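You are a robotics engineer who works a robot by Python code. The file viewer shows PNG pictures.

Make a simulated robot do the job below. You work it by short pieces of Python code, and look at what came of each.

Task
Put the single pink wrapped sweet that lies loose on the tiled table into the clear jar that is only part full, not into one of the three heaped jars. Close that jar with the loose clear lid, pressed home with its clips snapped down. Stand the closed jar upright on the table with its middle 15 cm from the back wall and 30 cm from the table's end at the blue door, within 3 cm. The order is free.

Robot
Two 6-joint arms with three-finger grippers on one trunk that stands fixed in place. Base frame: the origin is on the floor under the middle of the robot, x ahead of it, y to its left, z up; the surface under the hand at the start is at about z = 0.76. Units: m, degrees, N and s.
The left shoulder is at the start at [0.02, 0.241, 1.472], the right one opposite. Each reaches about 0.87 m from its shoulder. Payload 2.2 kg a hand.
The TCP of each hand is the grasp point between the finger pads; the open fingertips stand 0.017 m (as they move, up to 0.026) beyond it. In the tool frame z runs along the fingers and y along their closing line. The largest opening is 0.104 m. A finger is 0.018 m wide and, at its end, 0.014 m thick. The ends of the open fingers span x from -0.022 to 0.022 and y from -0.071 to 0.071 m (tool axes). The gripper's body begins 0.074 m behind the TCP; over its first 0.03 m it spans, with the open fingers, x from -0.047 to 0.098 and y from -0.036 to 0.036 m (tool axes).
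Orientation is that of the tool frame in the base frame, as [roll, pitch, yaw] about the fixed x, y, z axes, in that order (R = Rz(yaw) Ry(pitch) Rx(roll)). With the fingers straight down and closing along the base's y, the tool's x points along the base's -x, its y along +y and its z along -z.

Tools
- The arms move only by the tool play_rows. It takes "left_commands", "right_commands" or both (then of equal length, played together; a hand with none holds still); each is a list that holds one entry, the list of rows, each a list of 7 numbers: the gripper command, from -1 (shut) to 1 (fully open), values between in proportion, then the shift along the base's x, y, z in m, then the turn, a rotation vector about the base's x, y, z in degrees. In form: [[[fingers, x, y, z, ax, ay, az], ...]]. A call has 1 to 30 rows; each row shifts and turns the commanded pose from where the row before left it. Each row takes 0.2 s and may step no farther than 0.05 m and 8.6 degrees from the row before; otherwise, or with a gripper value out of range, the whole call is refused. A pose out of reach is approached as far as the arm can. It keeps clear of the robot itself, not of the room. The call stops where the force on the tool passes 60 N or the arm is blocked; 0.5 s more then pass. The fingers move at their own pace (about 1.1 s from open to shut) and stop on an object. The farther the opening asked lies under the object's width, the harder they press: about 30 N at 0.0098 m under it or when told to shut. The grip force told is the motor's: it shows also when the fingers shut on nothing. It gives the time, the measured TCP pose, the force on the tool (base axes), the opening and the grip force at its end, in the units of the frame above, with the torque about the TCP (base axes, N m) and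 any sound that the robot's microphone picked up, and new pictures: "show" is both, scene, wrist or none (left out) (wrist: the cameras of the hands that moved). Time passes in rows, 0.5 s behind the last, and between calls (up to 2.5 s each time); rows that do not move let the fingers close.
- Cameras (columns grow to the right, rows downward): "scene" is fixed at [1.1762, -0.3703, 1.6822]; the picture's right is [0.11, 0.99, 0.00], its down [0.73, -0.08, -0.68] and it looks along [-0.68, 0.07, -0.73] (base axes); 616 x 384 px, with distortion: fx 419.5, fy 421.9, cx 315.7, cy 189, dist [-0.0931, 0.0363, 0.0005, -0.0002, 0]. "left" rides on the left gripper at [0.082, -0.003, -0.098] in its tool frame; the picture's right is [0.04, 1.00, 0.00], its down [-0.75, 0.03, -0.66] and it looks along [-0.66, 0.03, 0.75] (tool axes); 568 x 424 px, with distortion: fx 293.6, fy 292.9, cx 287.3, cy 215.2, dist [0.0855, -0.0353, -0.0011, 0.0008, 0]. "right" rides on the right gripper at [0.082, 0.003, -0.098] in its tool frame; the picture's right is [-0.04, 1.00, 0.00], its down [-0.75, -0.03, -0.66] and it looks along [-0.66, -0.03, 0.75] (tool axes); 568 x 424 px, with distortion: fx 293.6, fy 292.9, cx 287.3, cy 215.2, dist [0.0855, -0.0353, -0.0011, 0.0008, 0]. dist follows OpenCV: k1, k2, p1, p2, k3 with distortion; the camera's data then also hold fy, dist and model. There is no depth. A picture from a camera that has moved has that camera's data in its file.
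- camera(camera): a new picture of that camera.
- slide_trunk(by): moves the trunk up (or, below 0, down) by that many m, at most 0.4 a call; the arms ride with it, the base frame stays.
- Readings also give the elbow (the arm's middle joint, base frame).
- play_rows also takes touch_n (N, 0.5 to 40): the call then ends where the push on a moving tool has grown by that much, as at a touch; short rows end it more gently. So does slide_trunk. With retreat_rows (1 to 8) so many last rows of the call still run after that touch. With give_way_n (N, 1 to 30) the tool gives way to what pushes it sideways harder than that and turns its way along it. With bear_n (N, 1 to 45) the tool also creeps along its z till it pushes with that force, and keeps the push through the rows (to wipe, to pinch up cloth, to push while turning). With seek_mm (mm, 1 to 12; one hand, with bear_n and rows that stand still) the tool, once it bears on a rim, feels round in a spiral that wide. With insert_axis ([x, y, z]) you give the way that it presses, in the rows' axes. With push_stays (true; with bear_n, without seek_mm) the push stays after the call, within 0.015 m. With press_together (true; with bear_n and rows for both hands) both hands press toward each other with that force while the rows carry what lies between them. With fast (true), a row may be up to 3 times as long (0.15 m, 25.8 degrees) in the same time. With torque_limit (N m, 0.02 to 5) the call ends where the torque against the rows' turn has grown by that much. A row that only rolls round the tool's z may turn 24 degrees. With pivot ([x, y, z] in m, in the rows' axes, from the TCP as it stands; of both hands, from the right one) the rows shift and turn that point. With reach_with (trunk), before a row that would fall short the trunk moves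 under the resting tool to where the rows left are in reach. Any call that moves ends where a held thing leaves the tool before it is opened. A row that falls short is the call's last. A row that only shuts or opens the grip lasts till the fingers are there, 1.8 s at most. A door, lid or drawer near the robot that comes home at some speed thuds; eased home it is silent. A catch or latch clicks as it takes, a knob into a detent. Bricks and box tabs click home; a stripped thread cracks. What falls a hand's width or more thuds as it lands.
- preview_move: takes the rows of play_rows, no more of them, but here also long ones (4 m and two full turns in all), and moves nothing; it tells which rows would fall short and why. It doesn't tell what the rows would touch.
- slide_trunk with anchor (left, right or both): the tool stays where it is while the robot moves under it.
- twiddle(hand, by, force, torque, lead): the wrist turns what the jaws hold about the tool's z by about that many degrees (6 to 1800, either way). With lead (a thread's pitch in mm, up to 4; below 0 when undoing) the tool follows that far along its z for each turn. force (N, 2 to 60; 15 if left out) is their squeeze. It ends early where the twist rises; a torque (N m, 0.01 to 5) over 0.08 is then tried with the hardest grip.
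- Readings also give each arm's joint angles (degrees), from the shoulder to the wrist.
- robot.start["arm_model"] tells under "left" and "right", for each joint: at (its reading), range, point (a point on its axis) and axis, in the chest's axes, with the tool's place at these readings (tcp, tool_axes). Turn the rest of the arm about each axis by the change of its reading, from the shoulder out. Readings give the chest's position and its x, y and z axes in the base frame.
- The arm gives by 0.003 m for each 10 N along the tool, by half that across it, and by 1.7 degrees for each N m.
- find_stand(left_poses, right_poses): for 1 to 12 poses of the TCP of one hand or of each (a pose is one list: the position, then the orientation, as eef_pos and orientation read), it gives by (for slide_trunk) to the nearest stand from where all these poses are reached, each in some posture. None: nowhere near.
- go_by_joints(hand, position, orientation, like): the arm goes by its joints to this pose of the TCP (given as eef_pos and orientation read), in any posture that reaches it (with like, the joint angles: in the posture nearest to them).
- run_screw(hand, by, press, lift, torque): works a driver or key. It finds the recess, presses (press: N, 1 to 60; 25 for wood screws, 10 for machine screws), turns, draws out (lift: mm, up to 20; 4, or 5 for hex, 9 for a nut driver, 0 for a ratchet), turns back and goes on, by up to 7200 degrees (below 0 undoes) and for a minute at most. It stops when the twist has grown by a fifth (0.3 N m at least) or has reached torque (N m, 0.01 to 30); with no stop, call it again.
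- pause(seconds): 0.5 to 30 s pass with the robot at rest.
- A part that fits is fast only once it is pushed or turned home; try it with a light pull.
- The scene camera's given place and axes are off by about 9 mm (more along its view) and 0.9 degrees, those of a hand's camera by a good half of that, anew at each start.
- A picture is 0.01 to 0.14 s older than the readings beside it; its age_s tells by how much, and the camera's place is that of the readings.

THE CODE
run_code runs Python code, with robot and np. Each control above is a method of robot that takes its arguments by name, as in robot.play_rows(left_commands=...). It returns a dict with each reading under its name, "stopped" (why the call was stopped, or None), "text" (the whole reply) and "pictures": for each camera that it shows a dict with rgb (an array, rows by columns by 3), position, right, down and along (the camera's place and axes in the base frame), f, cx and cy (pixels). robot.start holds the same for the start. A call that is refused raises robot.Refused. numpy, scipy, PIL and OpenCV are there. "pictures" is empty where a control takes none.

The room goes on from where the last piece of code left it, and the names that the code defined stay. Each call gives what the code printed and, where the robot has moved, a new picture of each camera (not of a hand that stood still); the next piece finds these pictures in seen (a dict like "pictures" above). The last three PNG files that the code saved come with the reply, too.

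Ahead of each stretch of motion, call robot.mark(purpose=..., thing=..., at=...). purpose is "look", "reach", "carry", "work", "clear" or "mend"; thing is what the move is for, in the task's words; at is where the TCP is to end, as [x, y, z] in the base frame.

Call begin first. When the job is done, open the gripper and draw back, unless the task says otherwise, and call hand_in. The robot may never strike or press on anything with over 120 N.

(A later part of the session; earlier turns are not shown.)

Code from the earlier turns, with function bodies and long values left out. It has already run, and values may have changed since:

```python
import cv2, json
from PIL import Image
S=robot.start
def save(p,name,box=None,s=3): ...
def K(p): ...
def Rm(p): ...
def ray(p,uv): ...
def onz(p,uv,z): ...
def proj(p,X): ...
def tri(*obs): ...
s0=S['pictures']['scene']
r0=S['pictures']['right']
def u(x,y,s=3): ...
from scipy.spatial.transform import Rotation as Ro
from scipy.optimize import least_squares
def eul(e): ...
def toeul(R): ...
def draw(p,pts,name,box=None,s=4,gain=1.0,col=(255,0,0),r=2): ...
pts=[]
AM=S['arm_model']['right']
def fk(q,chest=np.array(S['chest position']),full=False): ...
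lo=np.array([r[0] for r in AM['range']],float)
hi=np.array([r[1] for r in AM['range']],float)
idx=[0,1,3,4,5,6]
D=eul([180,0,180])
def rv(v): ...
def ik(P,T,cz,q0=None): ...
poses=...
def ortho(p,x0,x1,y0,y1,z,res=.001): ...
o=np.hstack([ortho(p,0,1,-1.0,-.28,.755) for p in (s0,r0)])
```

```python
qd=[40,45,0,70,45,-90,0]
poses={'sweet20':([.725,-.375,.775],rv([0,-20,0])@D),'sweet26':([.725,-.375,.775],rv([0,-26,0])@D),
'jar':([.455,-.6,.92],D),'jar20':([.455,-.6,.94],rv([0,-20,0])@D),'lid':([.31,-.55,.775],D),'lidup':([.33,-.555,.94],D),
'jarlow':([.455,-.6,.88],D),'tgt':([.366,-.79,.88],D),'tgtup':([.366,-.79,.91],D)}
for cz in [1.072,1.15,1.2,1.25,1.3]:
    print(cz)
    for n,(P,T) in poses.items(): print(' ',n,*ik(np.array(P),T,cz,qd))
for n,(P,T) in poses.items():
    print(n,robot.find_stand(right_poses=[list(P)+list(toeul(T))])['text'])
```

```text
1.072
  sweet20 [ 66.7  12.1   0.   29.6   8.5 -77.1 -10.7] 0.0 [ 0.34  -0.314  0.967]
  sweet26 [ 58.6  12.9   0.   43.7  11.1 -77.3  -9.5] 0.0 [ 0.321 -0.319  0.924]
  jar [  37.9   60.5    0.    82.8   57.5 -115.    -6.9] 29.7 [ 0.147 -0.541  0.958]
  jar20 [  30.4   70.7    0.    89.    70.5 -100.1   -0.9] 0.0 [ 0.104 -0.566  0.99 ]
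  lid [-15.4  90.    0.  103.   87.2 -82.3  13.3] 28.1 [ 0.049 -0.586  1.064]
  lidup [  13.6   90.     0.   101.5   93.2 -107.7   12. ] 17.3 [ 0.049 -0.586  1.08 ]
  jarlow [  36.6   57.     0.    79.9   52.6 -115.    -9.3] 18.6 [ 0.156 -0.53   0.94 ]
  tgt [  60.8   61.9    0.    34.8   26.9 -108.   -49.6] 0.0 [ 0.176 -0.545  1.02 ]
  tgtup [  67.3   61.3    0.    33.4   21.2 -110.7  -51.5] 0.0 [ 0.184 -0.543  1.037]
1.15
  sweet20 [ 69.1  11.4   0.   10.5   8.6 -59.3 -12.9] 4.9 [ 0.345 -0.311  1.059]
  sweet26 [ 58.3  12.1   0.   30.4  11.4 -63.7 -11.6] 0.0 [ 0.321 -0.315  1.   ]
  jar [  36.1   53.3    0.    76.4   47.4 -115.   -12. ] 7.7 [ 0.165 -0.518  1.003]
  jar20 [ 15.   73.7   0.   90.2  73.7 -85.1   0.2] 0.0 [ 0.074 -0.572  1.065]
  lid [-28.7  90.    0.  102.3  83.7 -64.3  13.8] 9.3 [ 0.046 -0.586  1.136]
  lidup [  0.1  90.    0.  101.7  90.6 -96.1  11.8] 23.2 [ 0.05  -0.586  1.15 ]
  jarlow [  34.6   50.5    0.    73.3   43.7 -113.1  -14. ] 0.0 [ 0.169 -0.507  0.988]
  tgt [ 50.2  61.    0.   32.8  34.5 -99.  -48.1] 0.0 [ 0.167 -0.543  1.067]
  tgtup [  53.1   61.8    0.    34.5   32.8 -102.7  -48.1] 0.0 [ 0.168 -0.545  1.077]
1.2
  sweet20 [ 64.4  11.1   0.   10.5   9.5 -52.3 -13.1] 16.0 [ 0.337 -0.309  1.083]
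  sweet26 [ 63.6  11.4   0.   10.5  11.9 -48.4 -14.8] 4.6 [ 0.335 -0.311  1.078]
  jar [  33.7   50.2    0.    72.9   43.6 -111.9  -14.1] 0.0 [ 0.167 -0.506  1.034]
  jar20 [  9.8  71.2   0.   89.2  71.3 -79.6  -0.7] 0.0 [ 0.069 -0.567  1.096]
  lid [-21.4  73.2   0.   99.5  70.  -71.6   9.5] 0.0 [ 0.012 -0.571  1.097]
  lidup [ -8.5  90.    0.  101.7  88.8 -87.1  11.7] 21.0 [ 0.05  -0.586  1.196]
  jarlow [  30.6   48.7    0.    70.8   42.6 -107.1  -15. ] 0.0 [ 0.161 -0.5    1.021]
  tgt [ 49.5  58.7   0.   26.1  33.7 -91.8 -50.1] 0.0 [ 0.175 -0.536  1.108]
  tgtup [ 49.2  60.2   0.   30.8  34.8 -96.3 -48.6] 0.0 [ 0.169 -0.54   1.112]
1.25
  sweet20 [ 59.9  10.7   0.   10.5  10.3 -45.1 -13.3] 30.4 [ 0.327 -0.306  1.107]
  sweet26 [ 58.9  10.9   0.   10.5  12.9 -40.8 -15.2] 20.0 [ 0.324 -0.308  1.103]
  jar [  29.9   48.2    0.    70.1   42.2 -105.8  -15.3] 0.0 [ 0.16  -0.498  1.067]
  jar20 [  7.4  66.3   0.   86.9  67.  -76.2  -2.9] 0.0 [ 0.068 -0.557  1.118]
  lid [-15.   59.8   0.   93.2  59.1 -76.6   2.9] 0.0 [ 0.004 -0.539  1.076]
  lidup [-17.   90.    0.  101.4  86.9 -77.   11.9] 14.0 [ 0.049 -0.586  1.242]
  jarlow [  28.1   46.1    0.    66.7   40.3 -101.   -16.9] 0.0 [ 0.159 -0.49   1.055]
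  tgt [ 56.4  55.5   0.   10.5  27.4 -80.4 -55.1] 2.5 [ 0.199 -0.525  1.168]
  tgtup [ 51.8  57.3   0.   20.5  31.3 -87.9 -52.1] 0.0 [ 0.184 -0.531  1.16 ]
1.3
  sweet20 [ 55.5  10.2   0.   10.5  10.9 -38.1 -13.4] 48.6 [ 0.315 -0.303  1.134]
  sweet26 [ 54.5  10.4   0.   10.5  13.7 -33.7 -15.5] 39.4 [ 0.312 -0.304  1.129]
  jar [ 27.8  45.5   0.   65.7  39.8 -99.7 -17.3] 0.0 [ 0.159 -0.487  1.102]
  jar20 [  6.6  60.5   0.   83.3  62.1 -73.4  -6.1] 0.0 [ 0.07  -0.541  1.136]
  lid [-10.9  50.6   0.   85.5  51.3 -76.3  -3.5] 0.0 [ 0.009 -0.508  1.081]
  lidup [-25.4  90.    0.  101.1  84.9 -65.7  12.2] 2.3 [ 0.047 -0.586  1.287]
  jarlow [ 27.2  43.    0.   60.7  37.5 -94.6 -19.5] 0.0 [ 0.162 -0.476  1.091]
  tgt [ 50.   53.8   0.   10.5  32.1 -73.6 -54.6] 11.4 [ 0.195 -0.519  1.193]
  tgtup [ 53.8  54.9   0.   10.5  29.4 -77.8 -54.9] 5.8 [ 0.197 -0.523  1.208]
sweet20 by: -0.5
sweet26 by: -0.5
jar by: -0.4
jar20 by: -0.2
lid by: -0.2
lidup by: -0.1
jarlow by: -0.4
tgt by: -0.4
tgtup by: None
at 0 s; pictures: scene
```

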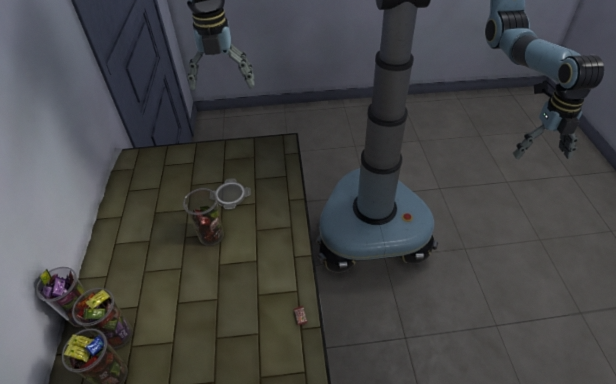

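```python
views=[dict(p=r0,P=np.array(S['right_eef_pos']),T=eul(S['right_orientation']),w=S['right_grip_width'],s=s0)]
def st(r):
    global last
    last=r
    print({k:r[k] for k in ['stopped','clock','right_eef_pos','right_orientation','right_ft_force','right_ft_torque','right_grip_width','right_gripper_force','right_joint angles','chest position'] if k in r})
    ex=[l for l in r['text'].split('\n') if not l.startswith(('left_','right_','chest','trunk travel','clock'))]
    print(ex)
def snap():
    a=robot.camera(camera='right');b=robot.camera(camera='scene')
    r=a if 'right_eef_pos' in a else last
    v=dict(p=a['pictures']['right'],s=b['pictures']['scene'],P=np.array(r['right_eef_pos']),T=eul(r['right_orientation']),w=r['right_grip_width'])
    views.append(v);return v
Ts=rv([0,0,5])@rv([0,-23,0])@D
Pp=np.array([.69,-.379,1.255])
q,e,_=ik(Pp,Ts,1.472,qd);print(q,e)
robot.mark(purpose='reach',thing='pink wrapped sweet',at=[.725,-.376,.78])
r=robot.go_by_joints(hand='right',position=list(Pp),orientation=list(toeul(Ts)),like=list(q));st(r);snap()
if not r['stopped'] and np.linalg.norm(np.array(r['right_eef_pos'])-Pp)<.01:
    r=robot.slide_trunk(by=-0.4);st(r);snap()
```

```text
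[ 58.8  15.6   0.   58.7  14.6 -95.8 -12.5] 0.0
{'stopped': None, 'clock': 3.1, 'right_eef_pos': [0.6906, -0.3798, 1.2543], 'right_orientation': [-179.9, 23.0, -175.1], 'right_ft_force': [-0.7, -0.3, 0.1], 'right_ft_torque': [-0.01, -0.02, 0.02], 'right_grip_width': 0.1041, 'right_gripper_force': 0.1, 'right_joint angles': [58.8, 15.7, 0.0, 59.0, 14.5, -95.9, -12.4], 'chest position': [0.0002, -0.0004, 1.4724]}
[]
{'stopped': None, 'clock': 8.5, 'right_eef_pos': [0.6916, -0.38, 0.8561], 'right_orientation': [-179.9, 23.1, -175.1], 'right_ft_force': [-1.2, -0.6, 0.3], 'right_ft_torque': [0.01, 0.05, -0.02], 'right_grip_width': 0.1041, 'right_gripper_force': 0.0, 'right_joint angles': [60.6, 18.1, 0.0, 72.7, 18.0, -102.7, -9.5], 'chest position': [0.0386, -0.0002, 1.0707]}
[]
at 9 s; pictures: scene, right, left
```

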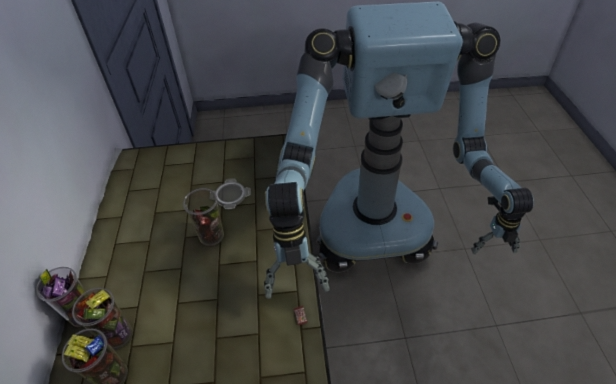

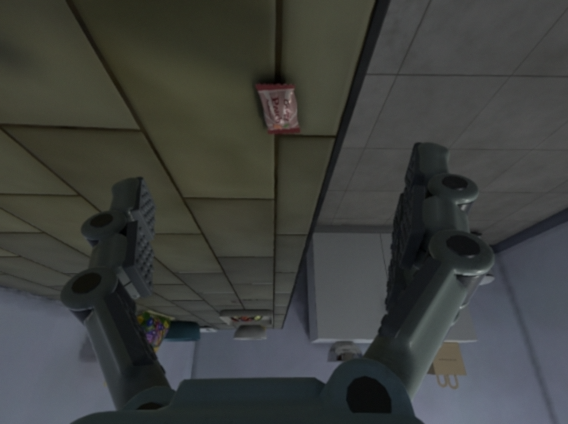

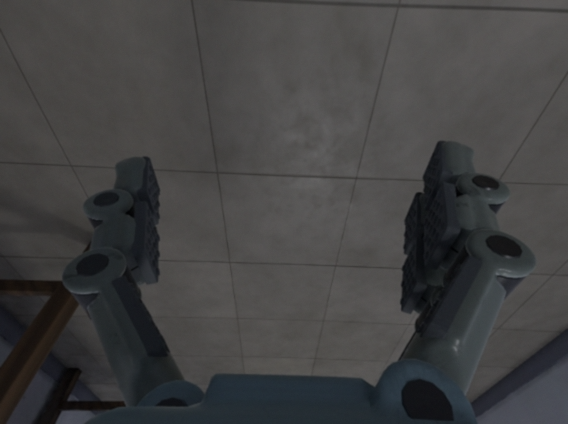

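```python
print(last['chest axes'])
from scipy.ndimage import map_coordinates, gaussian_filter, gaussian_filter1d
def corr(p,d):
    q=dict(p);R=Rm(p);U,_,Vt=np.linalg.svd(R);R=U@Vt
    q['position']=p['position']+R@d[:3];R=R@rv(d[3:6])
    q['right'],q['down'],q['along']=R.T;return q
# params: hand6, scene6, x0,y0,lx,ly,yaw,z
par=np.r_[np.zeros(12),.554,-.479,.1,.0985,0,.755]
par[10]=-0.6;par[6]=-.007
def G(par,a,b):
    x0,y0,lx,ly,yaw,z=par[12:18];c,s=np.cos(np.radians(yaw)),np.sin(np.radians(yaw))
    a=np.asarray(a,float)*lx;b=np.asarray(b,float)*ly
    return np.stack([x0+c*a-s*b,y0+s*a+c*b,np.full(a.shape,z)],-1)
def detect(p,par,win=5,hand=True):
    g=gaussian_filter(p['rgb'].astype(float).mean(2),.6);rgb=p['rgb'].astype(float);H,W=g.shape
    sm=[]
    for j in range(-4,2):
        for a in np.arange(-4.875,8,.125):
            if abs(a-round(a))>.1: sm.append((a,j,1,0))
    for j in range(-5,2):
        for i in range(-4,8):
            if (i+j)%2!=0:
                for b in ([.2,.35,.5,.65,.8] if -5<j<1 else ([.5,.65,.8] if j==-5 else [.15,.3])): sm.append((i,j+b,0,1))
    sm=np.array(sm,float);X=G(par,sm[:,0],sm[:,1]);X2=G(par,sm[:,0]+.05*sm[:,2],sm[:,1]+.05*sm[:,3])
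    c=(X-p['position'])@Rm(p);ok=(c[:,2]>.05)&(np.hypot(c[:,0],c[:,1])<1.25*c[:,2])
    A=proj(p,X);B=proj(p,X2);out=[];ts=np.arange(-win-3,win+3.01,.25)
    for k in np.where(ok)[0]:
        a=A[k]
        if not(10<a[0]<W-10 and 10<a[1]<H-10):continue
        if hand and c[k,2]>.85: continue
        t=B[k]-a;t/=np.linalg.norm(t);n=np.array([-t[1],t[0]])
        Q=a+ts[:,None,None]*n+np.arange(-2,3)[None,:,None]*t
        pr=map_coordinates(g,[Q[...,1],Q[...,0]],order=1,mode='nearest').mean(1);pr=gaussian_filter1d(pr,2)
        m=12+np.argmin(pr[12:-12])
        if m in(12,len(pr)-13):continue
        side=min(pr[m-12],pr[m+12])
        if pr[m]>side*.88:continue
        good=True
        for sgn in(-1,1):
            e=a+(ts[m]+sgn*5)*n;cc=rgb[max(int(e[1])-1,0):int(e[1])+2,max(int(e[0])-1,0):int(e[0])+2]
            if cc.size==0: good=False;break
            cc=cc.mean((0,1))
            if not(cc[2]<.9*cc[1] and .88<cc[0]/cc[1]<1.12):good=False
        if not good:continue
        dd=.5*(pr[m-1]-pr[m+1])/(pr[m-1]-2*pr[m]+pr[m+1])
        out.append(np.r_[sm[k,:2],a+(ts[m]+dd*.25)*n,n])
    return np.array(out).reshape(-1,6)
extra=[]
def calib(par,vs,win=5,zprior=(.76,.01)):
    obs=[(v['p'],0,detect(corr(v['p'],par[:6]),par,win)) for v in vs]+[(s0,6,detect(corr(s0,par[6:12]),par,win,False))]
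    n=len(vs)
    def f(x,rep=False):
        o=[]
        for i,(p,k,ob) in enumerate(obs):
            if not len(ob):continue
            d=x[k:k+6]+(x[18+6*i:24+6*i] if i<n else 0)
            e=((proj(corr(p,d),G(x,ob[:,0],ob[:,1]))-ob[:,2:4])*ob[:,4:6]).sum(1)
            if rep:print(len(e),np.median(abs(e)).round(2),end=' | ')
            e=e/.5;o.append(np.sign(e)*np.sqrt(np.log1p(e**2)))
        o+= [x[:3]/.003,x[3:6]/.35,x[6:9]/.007,x[9:12]/.6,[(x[17]-zprior[0])/zprior[1]],(x[18:].reshape(-1,6)/np.array([.0003]*3+[.05]*3)).ravel()]
        for fn in extra:o.append(fn(x))
        return np.concatenate(o)
    r=least_squares(f,np.r_[par,np.zeros(6*n)],x_scale='jac');f(r.x,True);print()
    sd=np.sqrt(np.diag(np.linalg.inv(r.jac.T@r.jac)))
    return r.x[:18],sd[:18]
for w in(8,5,3): par,sd=calib(par,views,w)
print(par,sd,sep='\n')
def HC(v): return corr(v['p'],par[:6])
def SC(v): return corr(v['s'],par[6:12])
o=np.hstack([ortho(p,.6,.85,-.5,-.3,par[17],.0004) for p in (SC(views[0]),HC(views[0]),HC(views[2]))])
Image.fromarray(np.clip(o*1.7,0,255).astype(np.uint8)).save('a.png')
save(views[1]['p'],'b.png',s=2);save(views[2]['p'],'c.png',(240,70,320,150),10)
```

```text
[[0.9888, 0.0, -0.1492], [0.0, 1.0, 0.0001], [0.1492, -0.0001, 0.9888]]
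286 0.15 | 191 0.21 | 95 0.15 | 371 0.16 | 
291 0.14 | 192 0.21 | 96 0.14 | 370 0.16 | 
291 0.14 | 192 0.21 | 96 0.14 | 372 0.16 | 
[ 0.0024  0.0001 -0.0015  0.1    -0.2936 -0.3875 -0.0113  0.0005 -0.0029
  0.1776 -0.4259  0.9693  0.5516 -0.4814  0.1003  0.0984  0.0157  0.7594]
[0.0027 0.0021 0.0014 0.0493 0.0736 0.0623 0.0031 0.0025 0.0017 0.086
 0.0854 0.0839 0.0015 0.0028 0.0002 0.0002 0.0796 0.0023]
at 9 s; pictures: a.png, b.png, c.png
```

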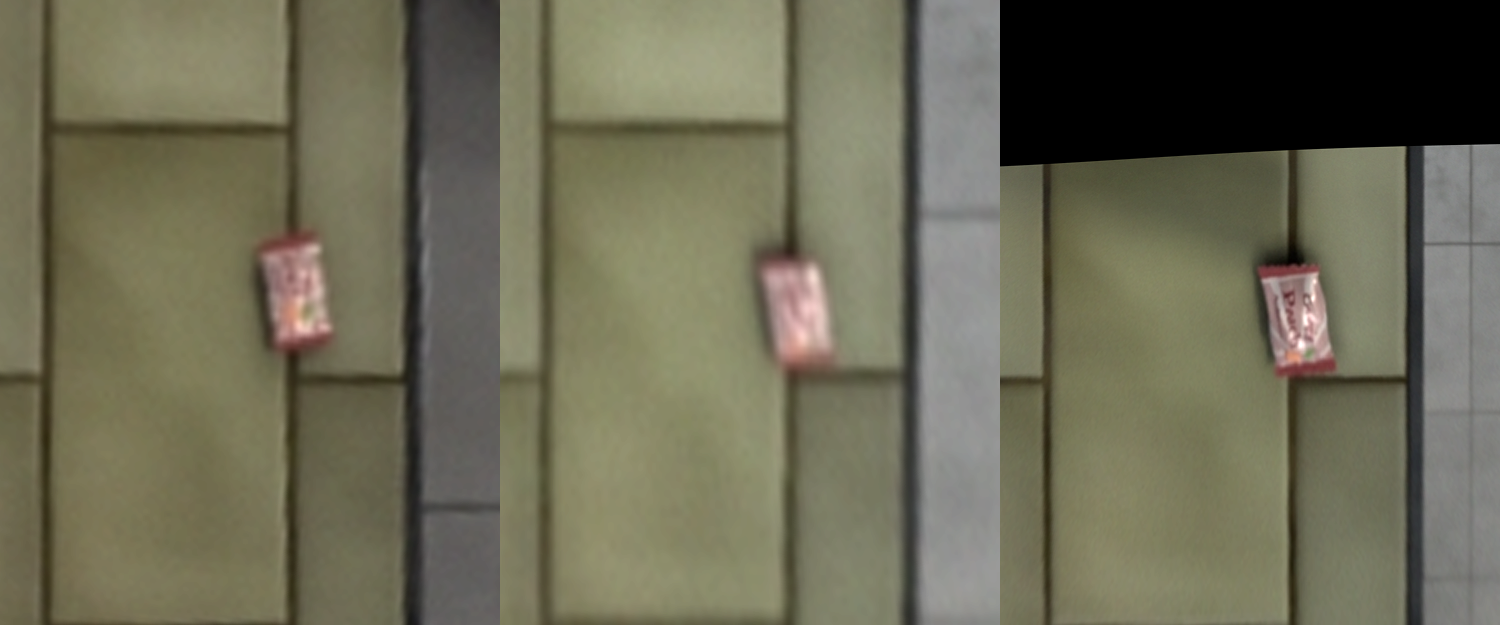

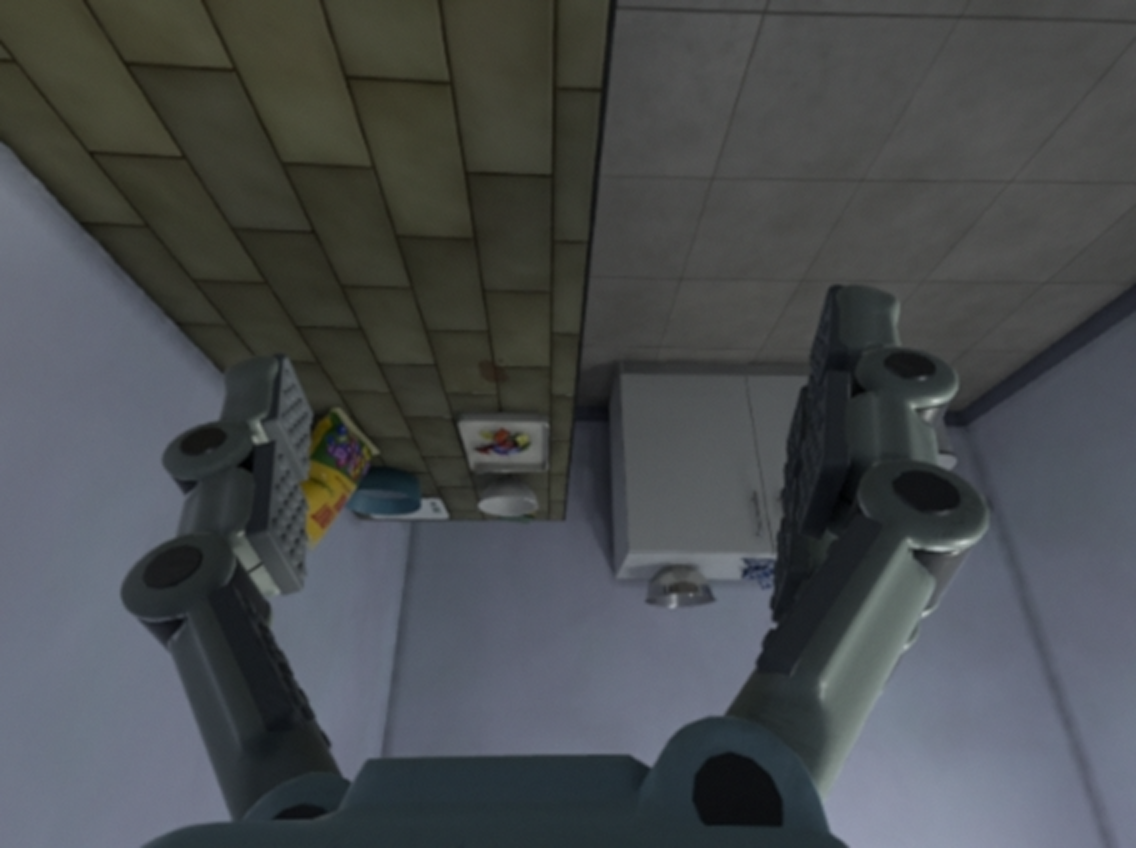

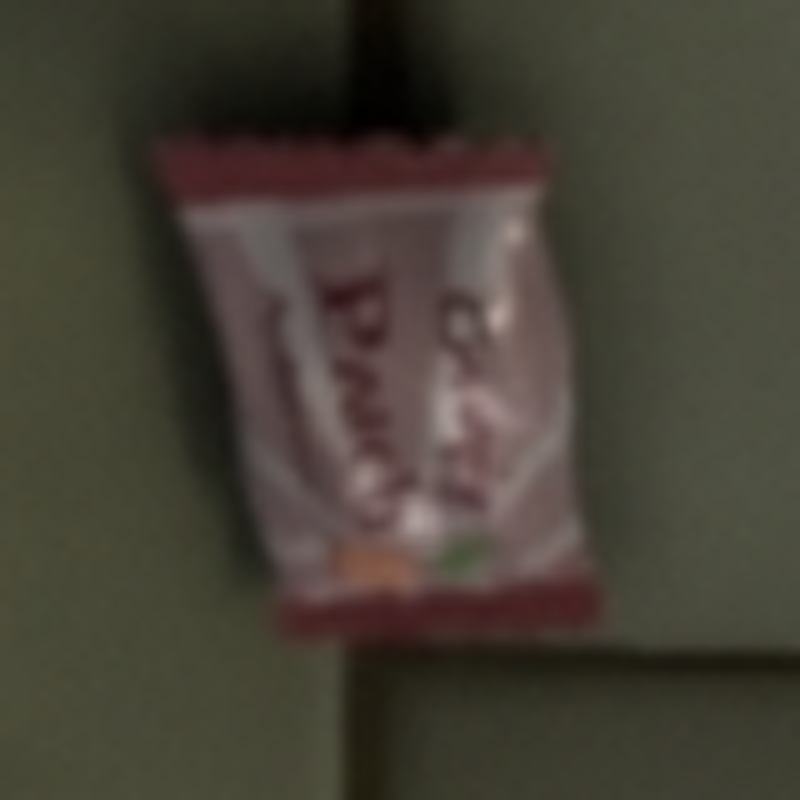

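```python
def gw(w): return float(np.clip(w/.052-1,-1,1))
def cur(): return np.array(last['right_eef_pos']),eul(last['right_orientation'])
def path(pts,T1=None,g=1,n=None,g0=None,P0=None,T0=None,vmax=.04,amax=7.5,ease=True,rot=(0,1),gs=(0,.7)):
    """Bezier through control points pts (last is the goal), eased."""
    a,b=cur();P0=a if P0 is None else P0;T0=b if T0 is None else T0;T1=T0 if T1 is None else T1
    C=np.vstack([P0,np.atleast_2d(pts)]);t=np.linspace(0,1,400)[:,None,None];B=np.repeat(C[None],400,0)
    while B.shape[1]>1:B=B[:,:-1]*(1-t)+B[:,1:]*t
    B=B[:,0];L=np.r_[0,np.cumsum(np.linalg.norm(np.diff(B,axis=0),axis=1))]
    w=Ro.from_matrix(T1@T0.T).as_rotvec(degrees=True)
    for N in ([n] if n else range(2,31)):
        s=np.linspace(0,1,N+1);s0_=s.copy()
        if ease:s=.35*s+.65*(3*s*s-2*s**3)
        X=np.stack([np.interp(s*L[-1],L,B[:,k]) for k in range(3)],1)
        dX=np.diff(X,axis=0);dW=np.diff(np.clip((s-rot[0])/(rot[1]-rot[0]),0,1))[:,None]*w
        if np.linalg.norm(dX,axis=1).max()<=vmax and np.linalg.norm(dW,axis=1).max()<=amax:break
    Gs=np.full(N,float(g)) if g0 is None else g0+(g-g0)*np.clip((s0_[1:]-gs[0])/(gs[1]-gs[0]),0,1)
    return np.c_[Gs,dX,dW].tolist()
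def play(rows,**k):
    r=robot.play_rows(right_commands=[rows],**k);st(r);return r
def prev(rows): print(robot.preview_move(right_commands=[rows])['text'])
sw=np.array([.721,-.382,.767])
for tl in(6,8,10,12,14):
    T=rv([0,0,7])@rv([0,-tl,0])@D;P=np.array([.721,-.382,.761])-T[:,2]*.026
    print(tl);prev(path(P,T,0))
```

```text
6
every row is in reach
8
every row is in reach
10
every row is in reach
12
every row is in reach
14
every row is in reach
at 9 s; pictures: scene
```

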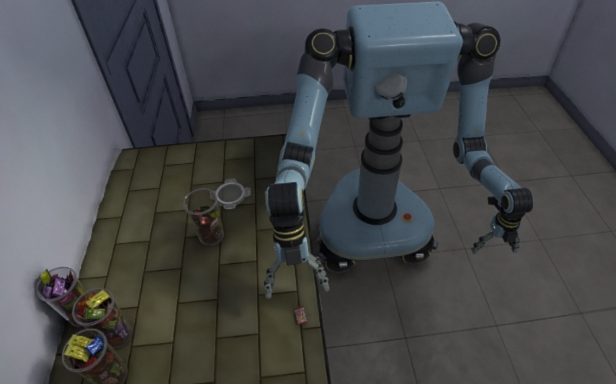

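```python
Tsw=rv([0,0,7])@rv([0,-9,0])@D;Psw=np.array([.721,-.382,.7635])-Tsw[:,2]*.026
robot.mark(purpose='reach',thing='pink wrapped sweet',at=list(Psw))
r=play(path([Psw+[0,0,.045],Psw+[0,0,.011]],Tsw,gw(.046),n=7,g0=1));v=snap()
save(v['p'],'a.png',(180,100,400,300),5);draw(SC(v),[v['P']+v['T']@np.array(t) for t in [[0,0,0],[0,.023,.026],[0,-.023,.026]]],'b.png',(260,260,340,340),10,1.6)
```

```text
{'stopped': None, 'clock': 10.4, 'right_eef_pos': [0.7149, -0.3824, 0.7983], 'right_orientation': [179.7, 8.9, -172.8], 'right_ft_force': [0.4, 0.5, -0.1], 'right_ft_torque': [0.0, 0.0, -0.02], 'right_grip_width': 0.0453, 'right_gripper_force': 0.2, 'right_joint angles': [74.4, 13.7, 0.0, 37.9, 8.8, -95.9, -17.9], 'chest position': [0.0384, -0.0002, 1.0709]}
["right joints allow a turn about the tool's z of: [190.0, -150.0]"]
at 10 s; pictures: scene, right, a.png, b.png
```

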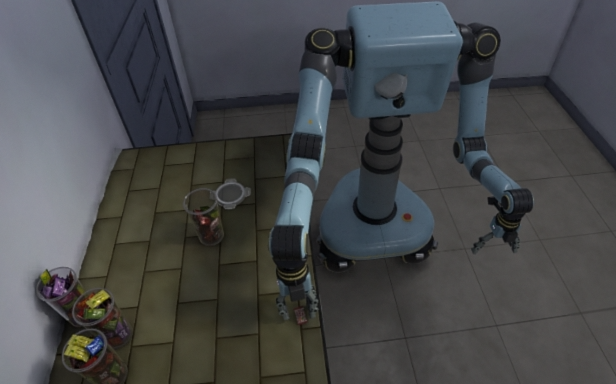

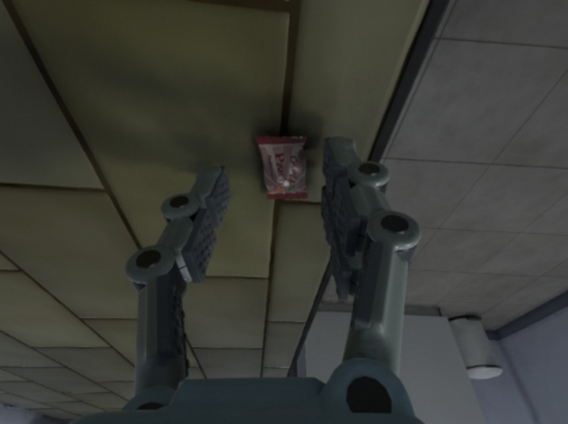

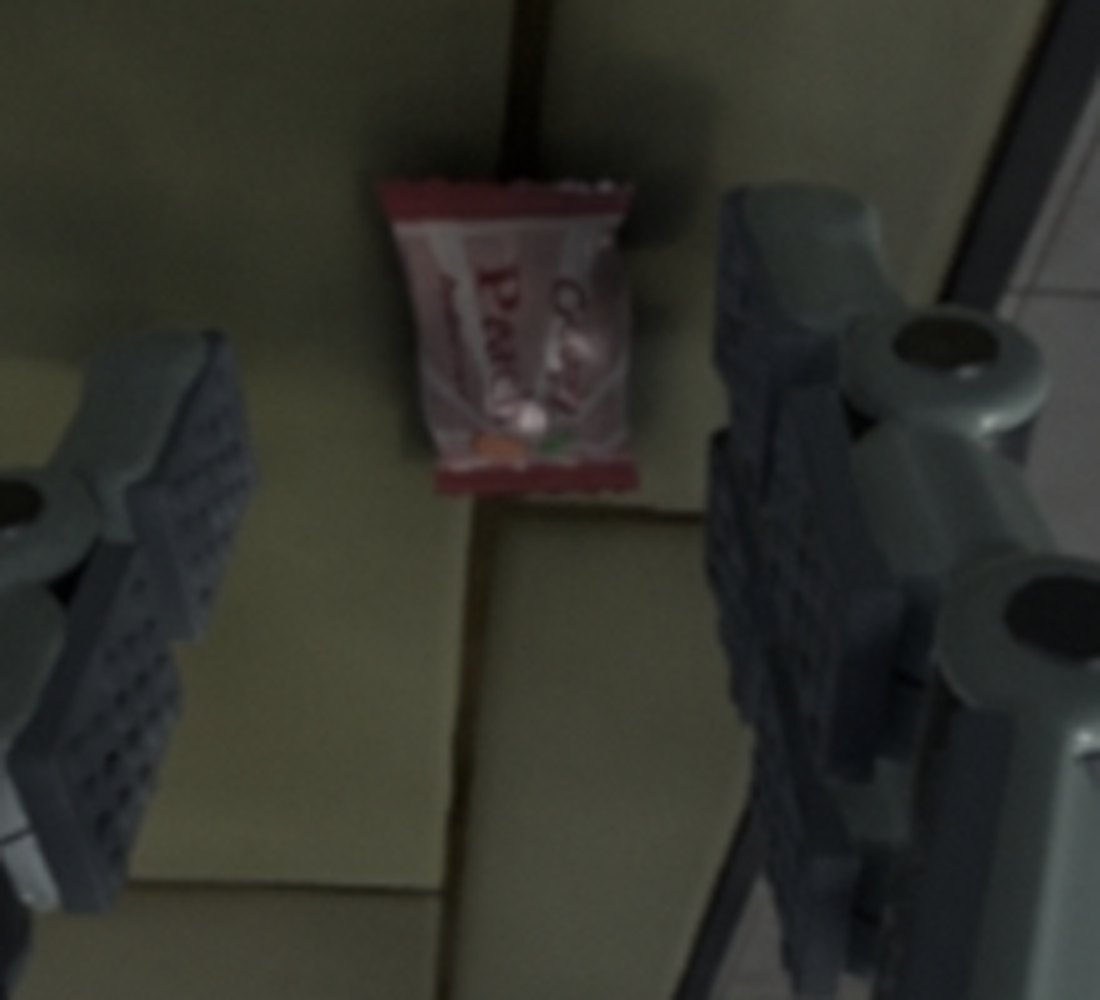

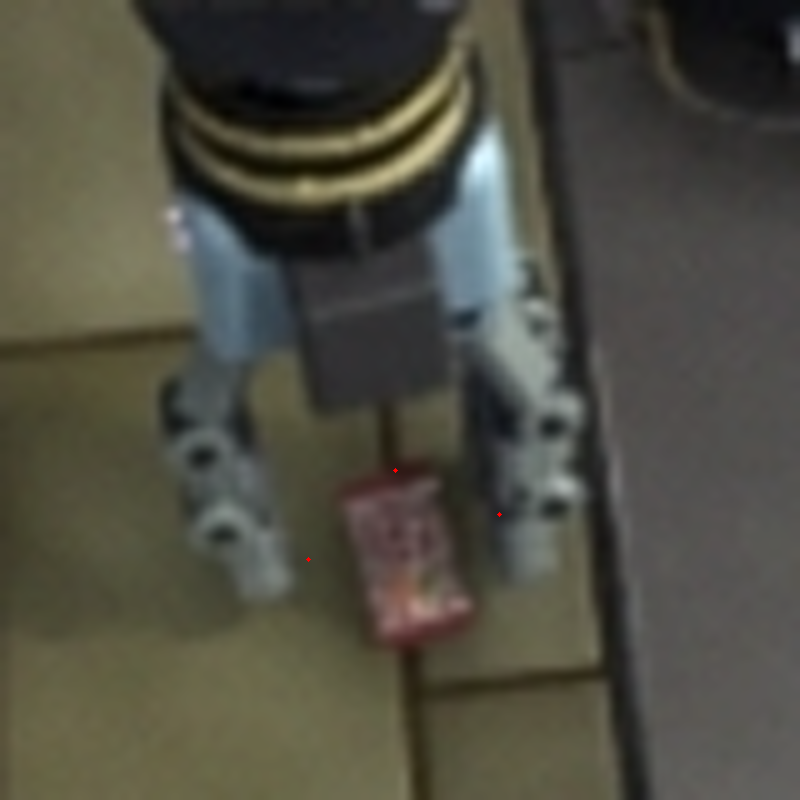

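```python
def px(x,y,box,s): return (box[0]+(x+.5)/s-.5,box[1]+(y+.5)/s-.5)
def toolray(v,uv,d=None):
    o,dd=ray(corr(v['p'],par[:6] if d is None else d),uv);return v['T'].T@(o-v['P']),v['T'].T@dd
def toolx(v,uv,x,d=None):
    o,dd=toolray(v,uv,d);return o+dd*(x-o[0])/dd[0]
par,sd=calib(par,views,4);print(par,sd,sep='\n')
b=(180,100)
v3=views[3];v0=views[0]
for v,uv,x in[(v3,px(222,335,b,5),.009),(v3,px(256,475,b,5),-.009),(v3,px(725,195,b,5),.022),(v3,px(716,370,b,5),.004),(v3,px(710,435,b,5),-.004),(v3,px(704,565,b,5),-.022),(v0,u(427,533),.009),(v0,u(467,625),-.009),(v0,u(1243,432),.022)]:
    print(toolx(v,uv,x))
print(onz(HC(v3),px(378,183,b,5),.767),onz(HC(v3),px(634,187,b,5),.767),onz(HC(v3),px(437,492,b,5),.767),onz(HC(v3),px(638,490,b,5),.767))
```

```text
291 0.16 | 192 0.2 | 96 0.15 | 59 0.16 | 371 0.16 | 
[ 0.004  -0.0017 -0.0004  0.0574 -0.2427 -0.3706 -0.0091  0.0026 -0.002
  0.2278 -0.4278  0.9386  0.5518 -0.4791  0.1004  0.0984  0.0504  0.7574]
[0.0026 0.0015 0.0013 0.0401 0.0666 0.0603 0.003  0.0022 0.0017 0.084
 0.0826 0.0809 0.0013 0.0026 0.0001 0.0001 0.0737 0.0016]
[ 0.009  -0.0244  0.022 ]
[-0.009  -0.0245  0.0241]
[0.022  0.0219 0.0215]
[0.004  0.022  0.0217]
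[-0.004   0.0219  0.0223]
[-0.022   0.0221  0.0235]
[ 0.009  -0.0641  0.0182]
[-0.009  -0.0639  0.0176]
[0.022  0.0571 0.0174]
[ 0.7001 -0.3933  0.767 ] [ 0.6984 -0.3698  0.767 ] [ 0.7406 -0.3864  0.767 ] [ 0.7383 -0.3637  0.767 ]
at 10 s; pictures: none, as the robot has not moved
```

```python
Psw=np.array([.716,-.378,.7855])
robot.mark(purpose='reach',thing='pink wrapped sweet',at=list(Psw))
r=play(path([Psw],None,gw(.046),n=3,ease=False),touch_n=2.5)
if not r['stopped']:
    r=play([[gw(.018),0,0,0,0,0,0]])
v=snap();save(v['p'],'a.png',(180,100,400,300),5)
```

```text
{'stopped': "stopped in row 3 (right hand): the force on the tool changed by as much as was asked; the commanded pose now lies on the row's line, as far along as the tool got", 'clock': 11.8, 'right_eef_pos': [0.7181, -0.3782, 0.7895], 'right_orientation': [179.7, 8.9, -172.8], 'right_ft_force': [0.0, 0.8, -0.4], 'right_ft_torque': [0.0, -0.03, 0.01], 'right_grip_width': 0.0453, 'right_gripper_force': 0.0, 'right_joint angles': [74.2, 13.4, 0.0, 36.5, 8.7, -94.3, -17.8], 'chest position': [0.0385, -0.0001, 1.0708]}
["right joints allow a turn about the tool's z of: [190.0, -150.0]", "stopped in row 3 (right hand): the force on the tool changed by as much as was asked; the commanded pose now lies on the row's line, as far along as the tool got"]
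at 12 s; pictures: scene, right, a.png
```

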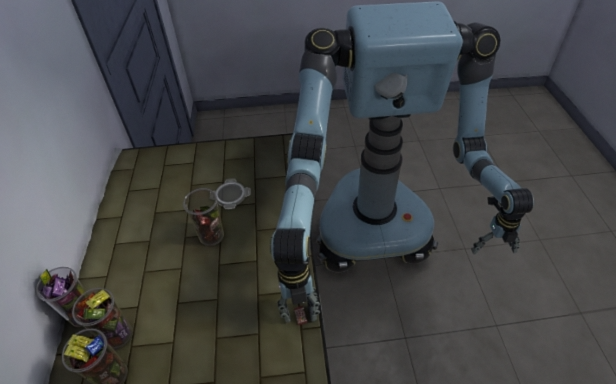

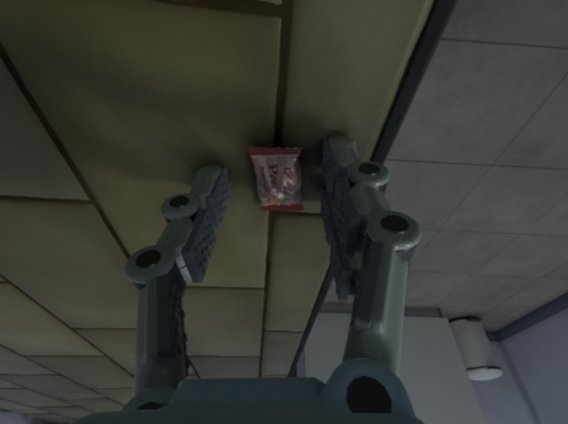

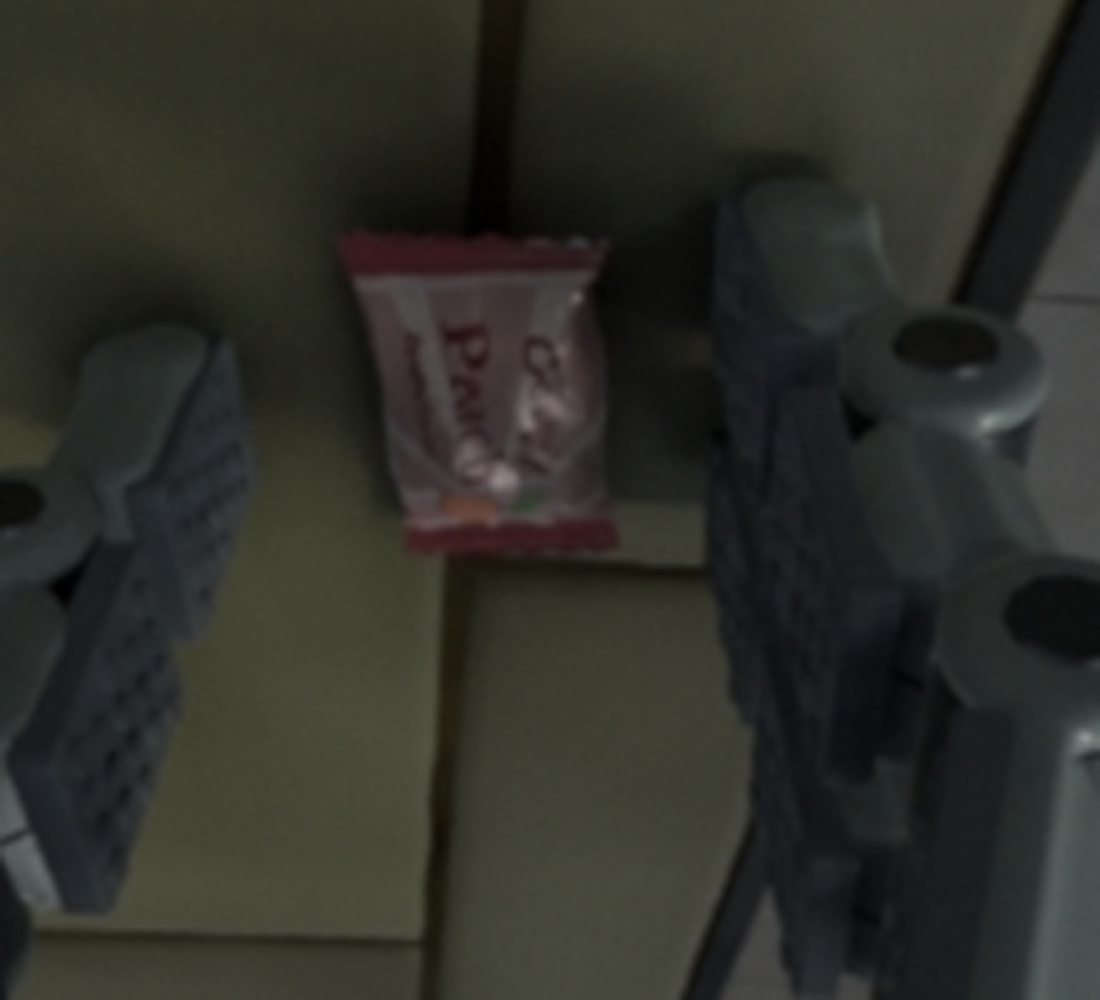

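```python
r=play([[gw(.018),0,0,0,0,0,0]])
v=snap();save(v['p'],'a.png',(180,100,400,300),5)
# jar rim and lid from the start pictures
def ring(c,r,n=72): a=np.linspace(0,2*np.pi,n,endpoint=False);return np.array(c)+r*np.c_[np.cos(a),np.sin(a),0*a]
def ridge(p,c,r,win=3,n=90,sel=None):
    rgb=p['rgb'].astype(float);g=gaussian_filter(rgb[...,2],.5);A=proj(p,ring(c,r,n));out=[];ts=np.arange(-win,win+.01,.1)
    for k in range(n):
        if sel is not None and not sel(k*360/n):continue
        a=A[k]
        if not(win<a[0]<g.shape[1]-win and win<a[1]<g.shape[0]-win):continue
        t=A[(k+1)%n]-A[k-1];t/=np.linalg.norm(t);nn=np.array([-t[1],t[0]]);Q=a+ts[:,None]*nn
        pr=map_coordinates(g,[Q[:,1],Q[:,0]],order=3);m=np.argmax(pr)
        if 0<m<len(ts)-1:out.append(Q[m])
    return np.array(out)
def fitring(ps,c,r,win=3,zfix=None,sels=None):
    x=np.r_[c,r]
    for it in range(3):
        rs=[]
        for i,p in enumerate(ps):
            rs+=[ray(p,uv) for uv in ridge(p,x[:3],x[3],win,sel=sels[i] if sels else None)]
        O=np.array([a for a,b in rs]);Dd=np.array([b for a,b in rs])
        def f(x):
            X=O+Dd*((x[2]-O[:,2])/Dd[:,2])[:,None];e=(np.linalg.norm(X[:,:2]-x[:2],axis=1)-x[3])*1000
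            return e if zfix is None else np.r_[e,np.full(200,(x[2]-zfix)*1e4)]
        s=least_squares(f,x,loss='soft_l1',f_scale=.5,x_scale=.001);x=s.x
    return x,len(rs),np.median(abs(s.fun[:len(rs)])).round(2)
par,sd=calib(par,views[:5],4,zprior=(.760,.0007));print(par)
J=fitring([SC(v0),HC(v0)],tri((SC(v0),u(603,605)),(HC(v0),u(652,410)))[0],.041);print(J)
L=fitring([SC(v0),HC(v0)],onz(SC(v0),u(690,579),.772),.041);print(L)
draw(HC(v0),np.vstack([ring(J[0][:3],J[0][3]),ring(L[0][:3],L[0][3]),ring([*J[0][:2],.76],.033)]),'b.png',(170,0,310,180),6,1.5)
draw(SC(v0),np.vstack([ring(J[0][:3],J[0][3]),ring(L[0][:3],L[0][3]),ring([*J[0][:2],.76],.033)]),'c.png',(170,165,270,255),10,1.5)
```

```text
{'stopped': None, 'clock': 12.6, 'right_eef_pos': [0.7176, -0.3778, 0.7896], 'right_orientation': [179.7, 8.9, -172.8], 'right_ft_force': [0.6, 0.7, 2.5], 'right_ft_torque': [0.04, 0.01, 0.01], 'right_grip_width': 0.0247, 'right_gripper_force': 17.1, 'right_joint angles': [74.0, 13.4, 0.0, 36.8, 8.8, -94.4, -17.8], 'chest position': [0.0384, -0.0, 1.0709]}
["right joints allow a turn about the tool's z of: [190.0, -150.0]"]
286 0.15 | 192 0.2 | 96 0.14 | 62 0.18 | 55 0.14 | 371 0.16 | 
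[ 0.004   0.0003 -0.0014  0.0886 -0.2852 -0.3612 -0.0096  0.0011 -0.0031
  0.2013 -0.4226  0.9639  0.5522 -0.4796  0.1003  0.0984  0.023   0.7596]
(array([ 0.4539, -0.6026,  0.9048,  0.0415]), 177, np.float64(0.33))
(array([ 0.3087, -0.5539,  0.771 ,  0.0399]), 128, np.float64(0.13))
at 13 s; pictures: scene, right, a.png, b.png, c.png
```

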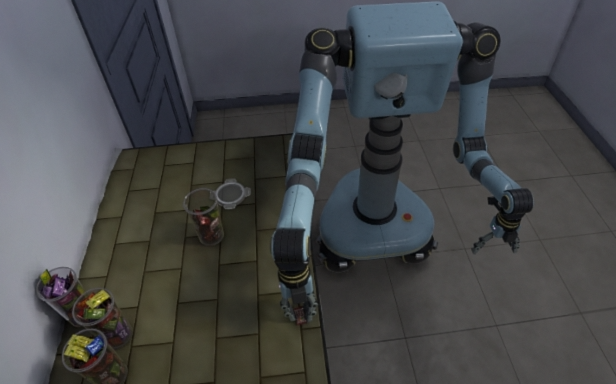

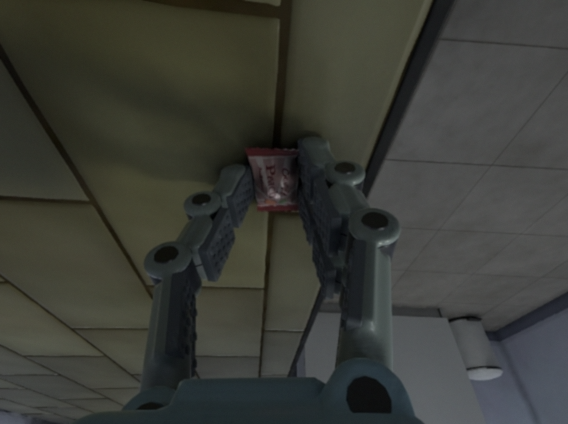

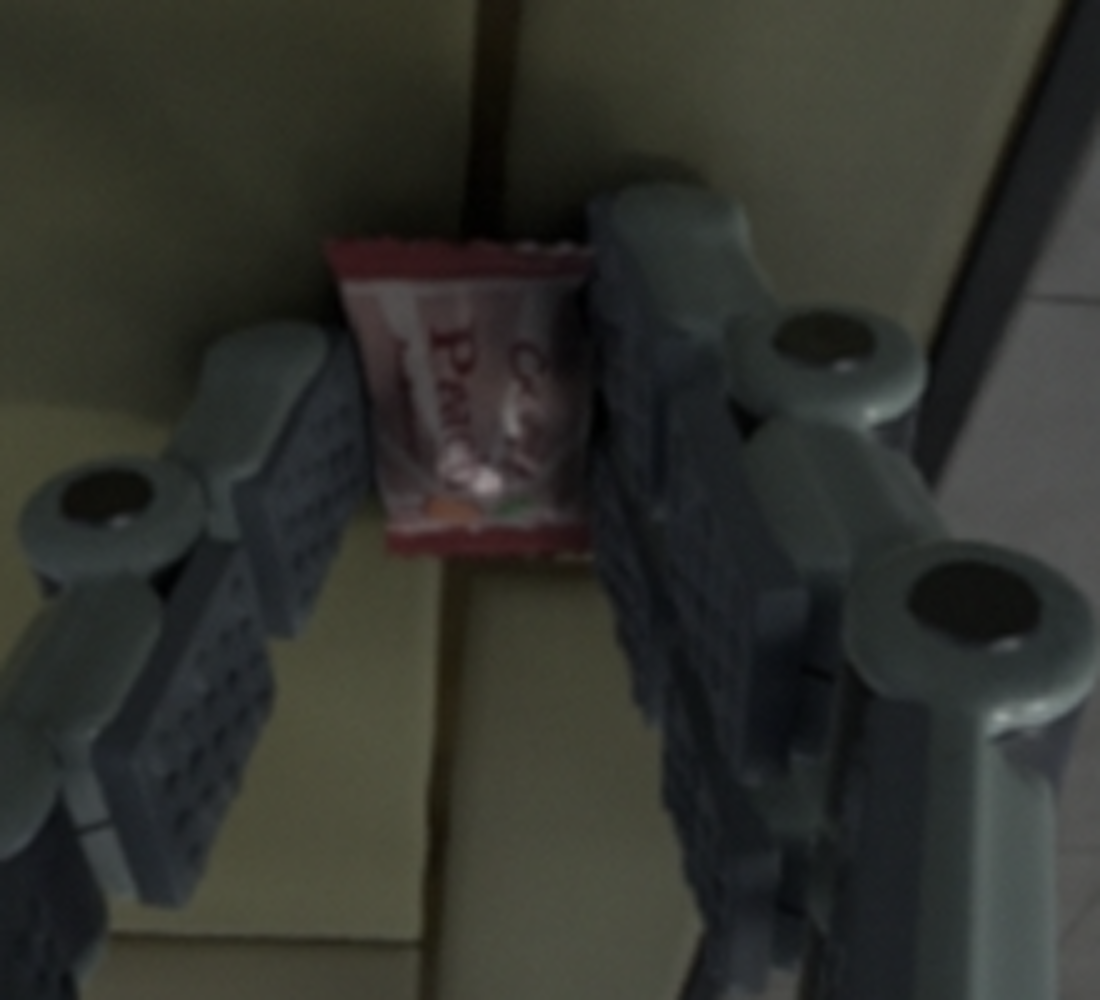

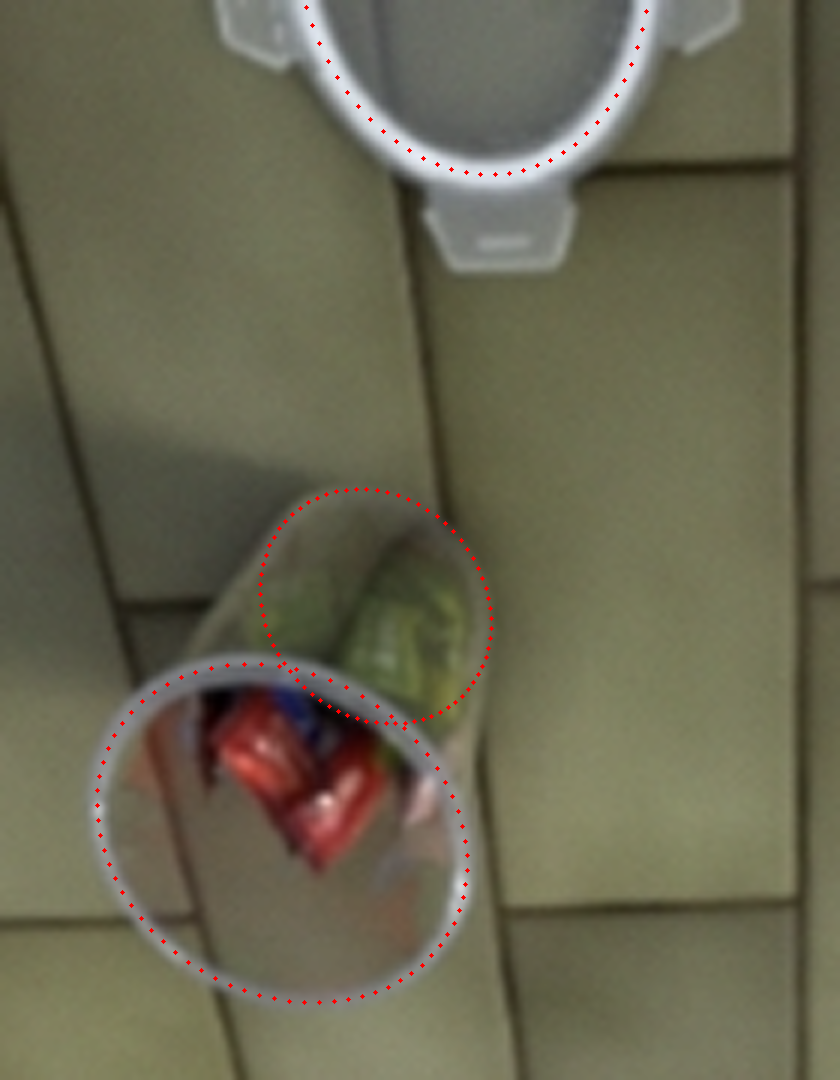

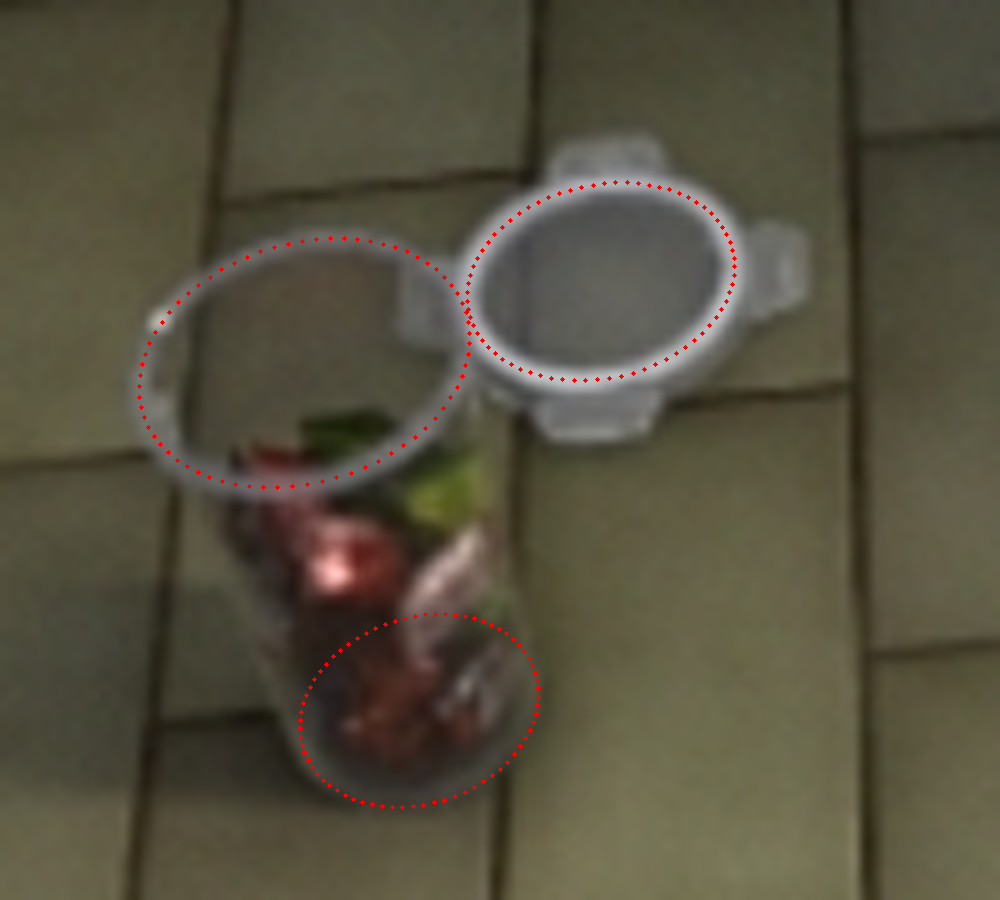

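```python
for cz in(1.27,1.30,1.33,1.36):
    print(cz)
    for P in [(.309,-.554,.785),(.32,-.555,.85),(.34,-.555,.90),(.36,-.55,.94),(.39,-.57,.955),(.454,-.603,.95),(.454,-.603,.89)]:
        print('  ',P,*ik(np.array(P),D,cz,qd)[:2])
```

```text
1.27
   (0.309, -0.554, 0.785) [-14.4  58.2   0.   91.3  58.  -76.3   1.1] 0.0
   (0.32, -0.555, 0.85) [-17.3  70.7   0.   97.7  68.6 -75.4   7.5] 0.0
   (0.34, -0.555, 0.9) [-13.4  75.7   0.   99.2  73.8 -79.1   9.1] 0.0
   (0.36, -0.55, 0.94) [ -4.2  73.2   0.   99.4  72.8 -88.5   9. ] 0.0
   (0.39, -0.57, 0.955) [   9.5   63.5    0.    91.4   63.7 -100.2    1.3] 0.0
   (0.454, -0.603, 0.95) [  30.6   48.9    0.    70.4   42.7 -106.8  -15.3] 0.0
   (0.454, -0.603, 0.89) [ 27.8  45.7   0.   65.2  40.  -99.5 -17.7] 0.0
1.3
   (0.309, -0.554, 0.785) [-11.8  52.7   0.   86.7  53.3 -76.2  -2.7] 0.0
   (0.32, -0.555, 0.85) [-13.9  63.    0.   94.1  62.2 -78.    3.8] 0.0
   (0.34, -0.555, 0.9) [-10.3  67.8   0.   96.5  66.8 -82.2   6.1] 0.0
   (0.36, -0.55, 0.94) [ -3.5  67.5   0.   97.4  67.3 -89.3   6.8] 0.0
   (0.39, -0.57, 0.955) [  8.3  60.5   0.   89.5  60.4 -98.1  -0.4] 0.0
   (0.454, -0.603, 0.95) [  28.9   47.5    0.    68.1   41.5 -103.2  -16.4] 0.0
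   (0.454, -0.603, 0.89) [ 27.3  43.9   0.   61.6  38.2 -95.7 -19.3] 0.0
1.33
   (0.309, -0.554, 0.785) [ -9.3  47.9   0.   81.5  49.2 -75.   -6.5] 0.0
   (0.32, -0.555, 0.85) [-11.4  56.9   0.   90.1  56.9 -78.6   0.1] 0.0
   (0.34, -0.555, 0.9) [ -8.4  61.6   0.   93.3  61.2 -83.2   2.9] 0.0
   (0.36, -0.55, 0.94) [ -2.9  62.4   0.   94.8  62.3 -89.3   4.2] 0.0
   (0.39, -0.57, 0.955) [  7.6  57.3   0.   87.1  57.  -96.   -2.4] 0.0
   (0.454, -0.603, 0.95) [ 27.8  45.7   0.   65.2  40.  -99.5 -17.7] 0.0
   (0.454, -0.603, 0.89) [ 27.4  41.9   0.   57.2  36.3 -91.7 -21.2] 0.0
1.36
   (0.309, -0.554, 0.785) [ -6.8  43.6   0.   75.6  45.8 -73.  -10.3] 0.0
   (0.32, -0.555, 0.85) [ -9.2  51.8   0.   85.6  52.4 -78.1  -3.5] 0.0
   (0.34, -0.555, 0.9) [ -6.7  56.2   0.   89.6  56.3 -83.   -0.4] 0.0
   (0.36, -0.55, 0.94) [ -2.3  57.7   0.   91.7  57.6 -88.7   1.5] 0.0
   (0.39, -0.57, 0.955) [  7.3  53.9   0.   84.2  53.5 -93.9  -4.7] 0.0
   (0.454, -0.603, 0.95) [ 27.3  43.9   0.   61.6  38.2 -95.7 -19.3] 0.0
   (0.454, -0.603, 0.89) [ 28.2  39.8   0.   51.7  34.4 -87.3 -23.4] 0.0
at 13 s; pictures: none, as the robot has not moved
```

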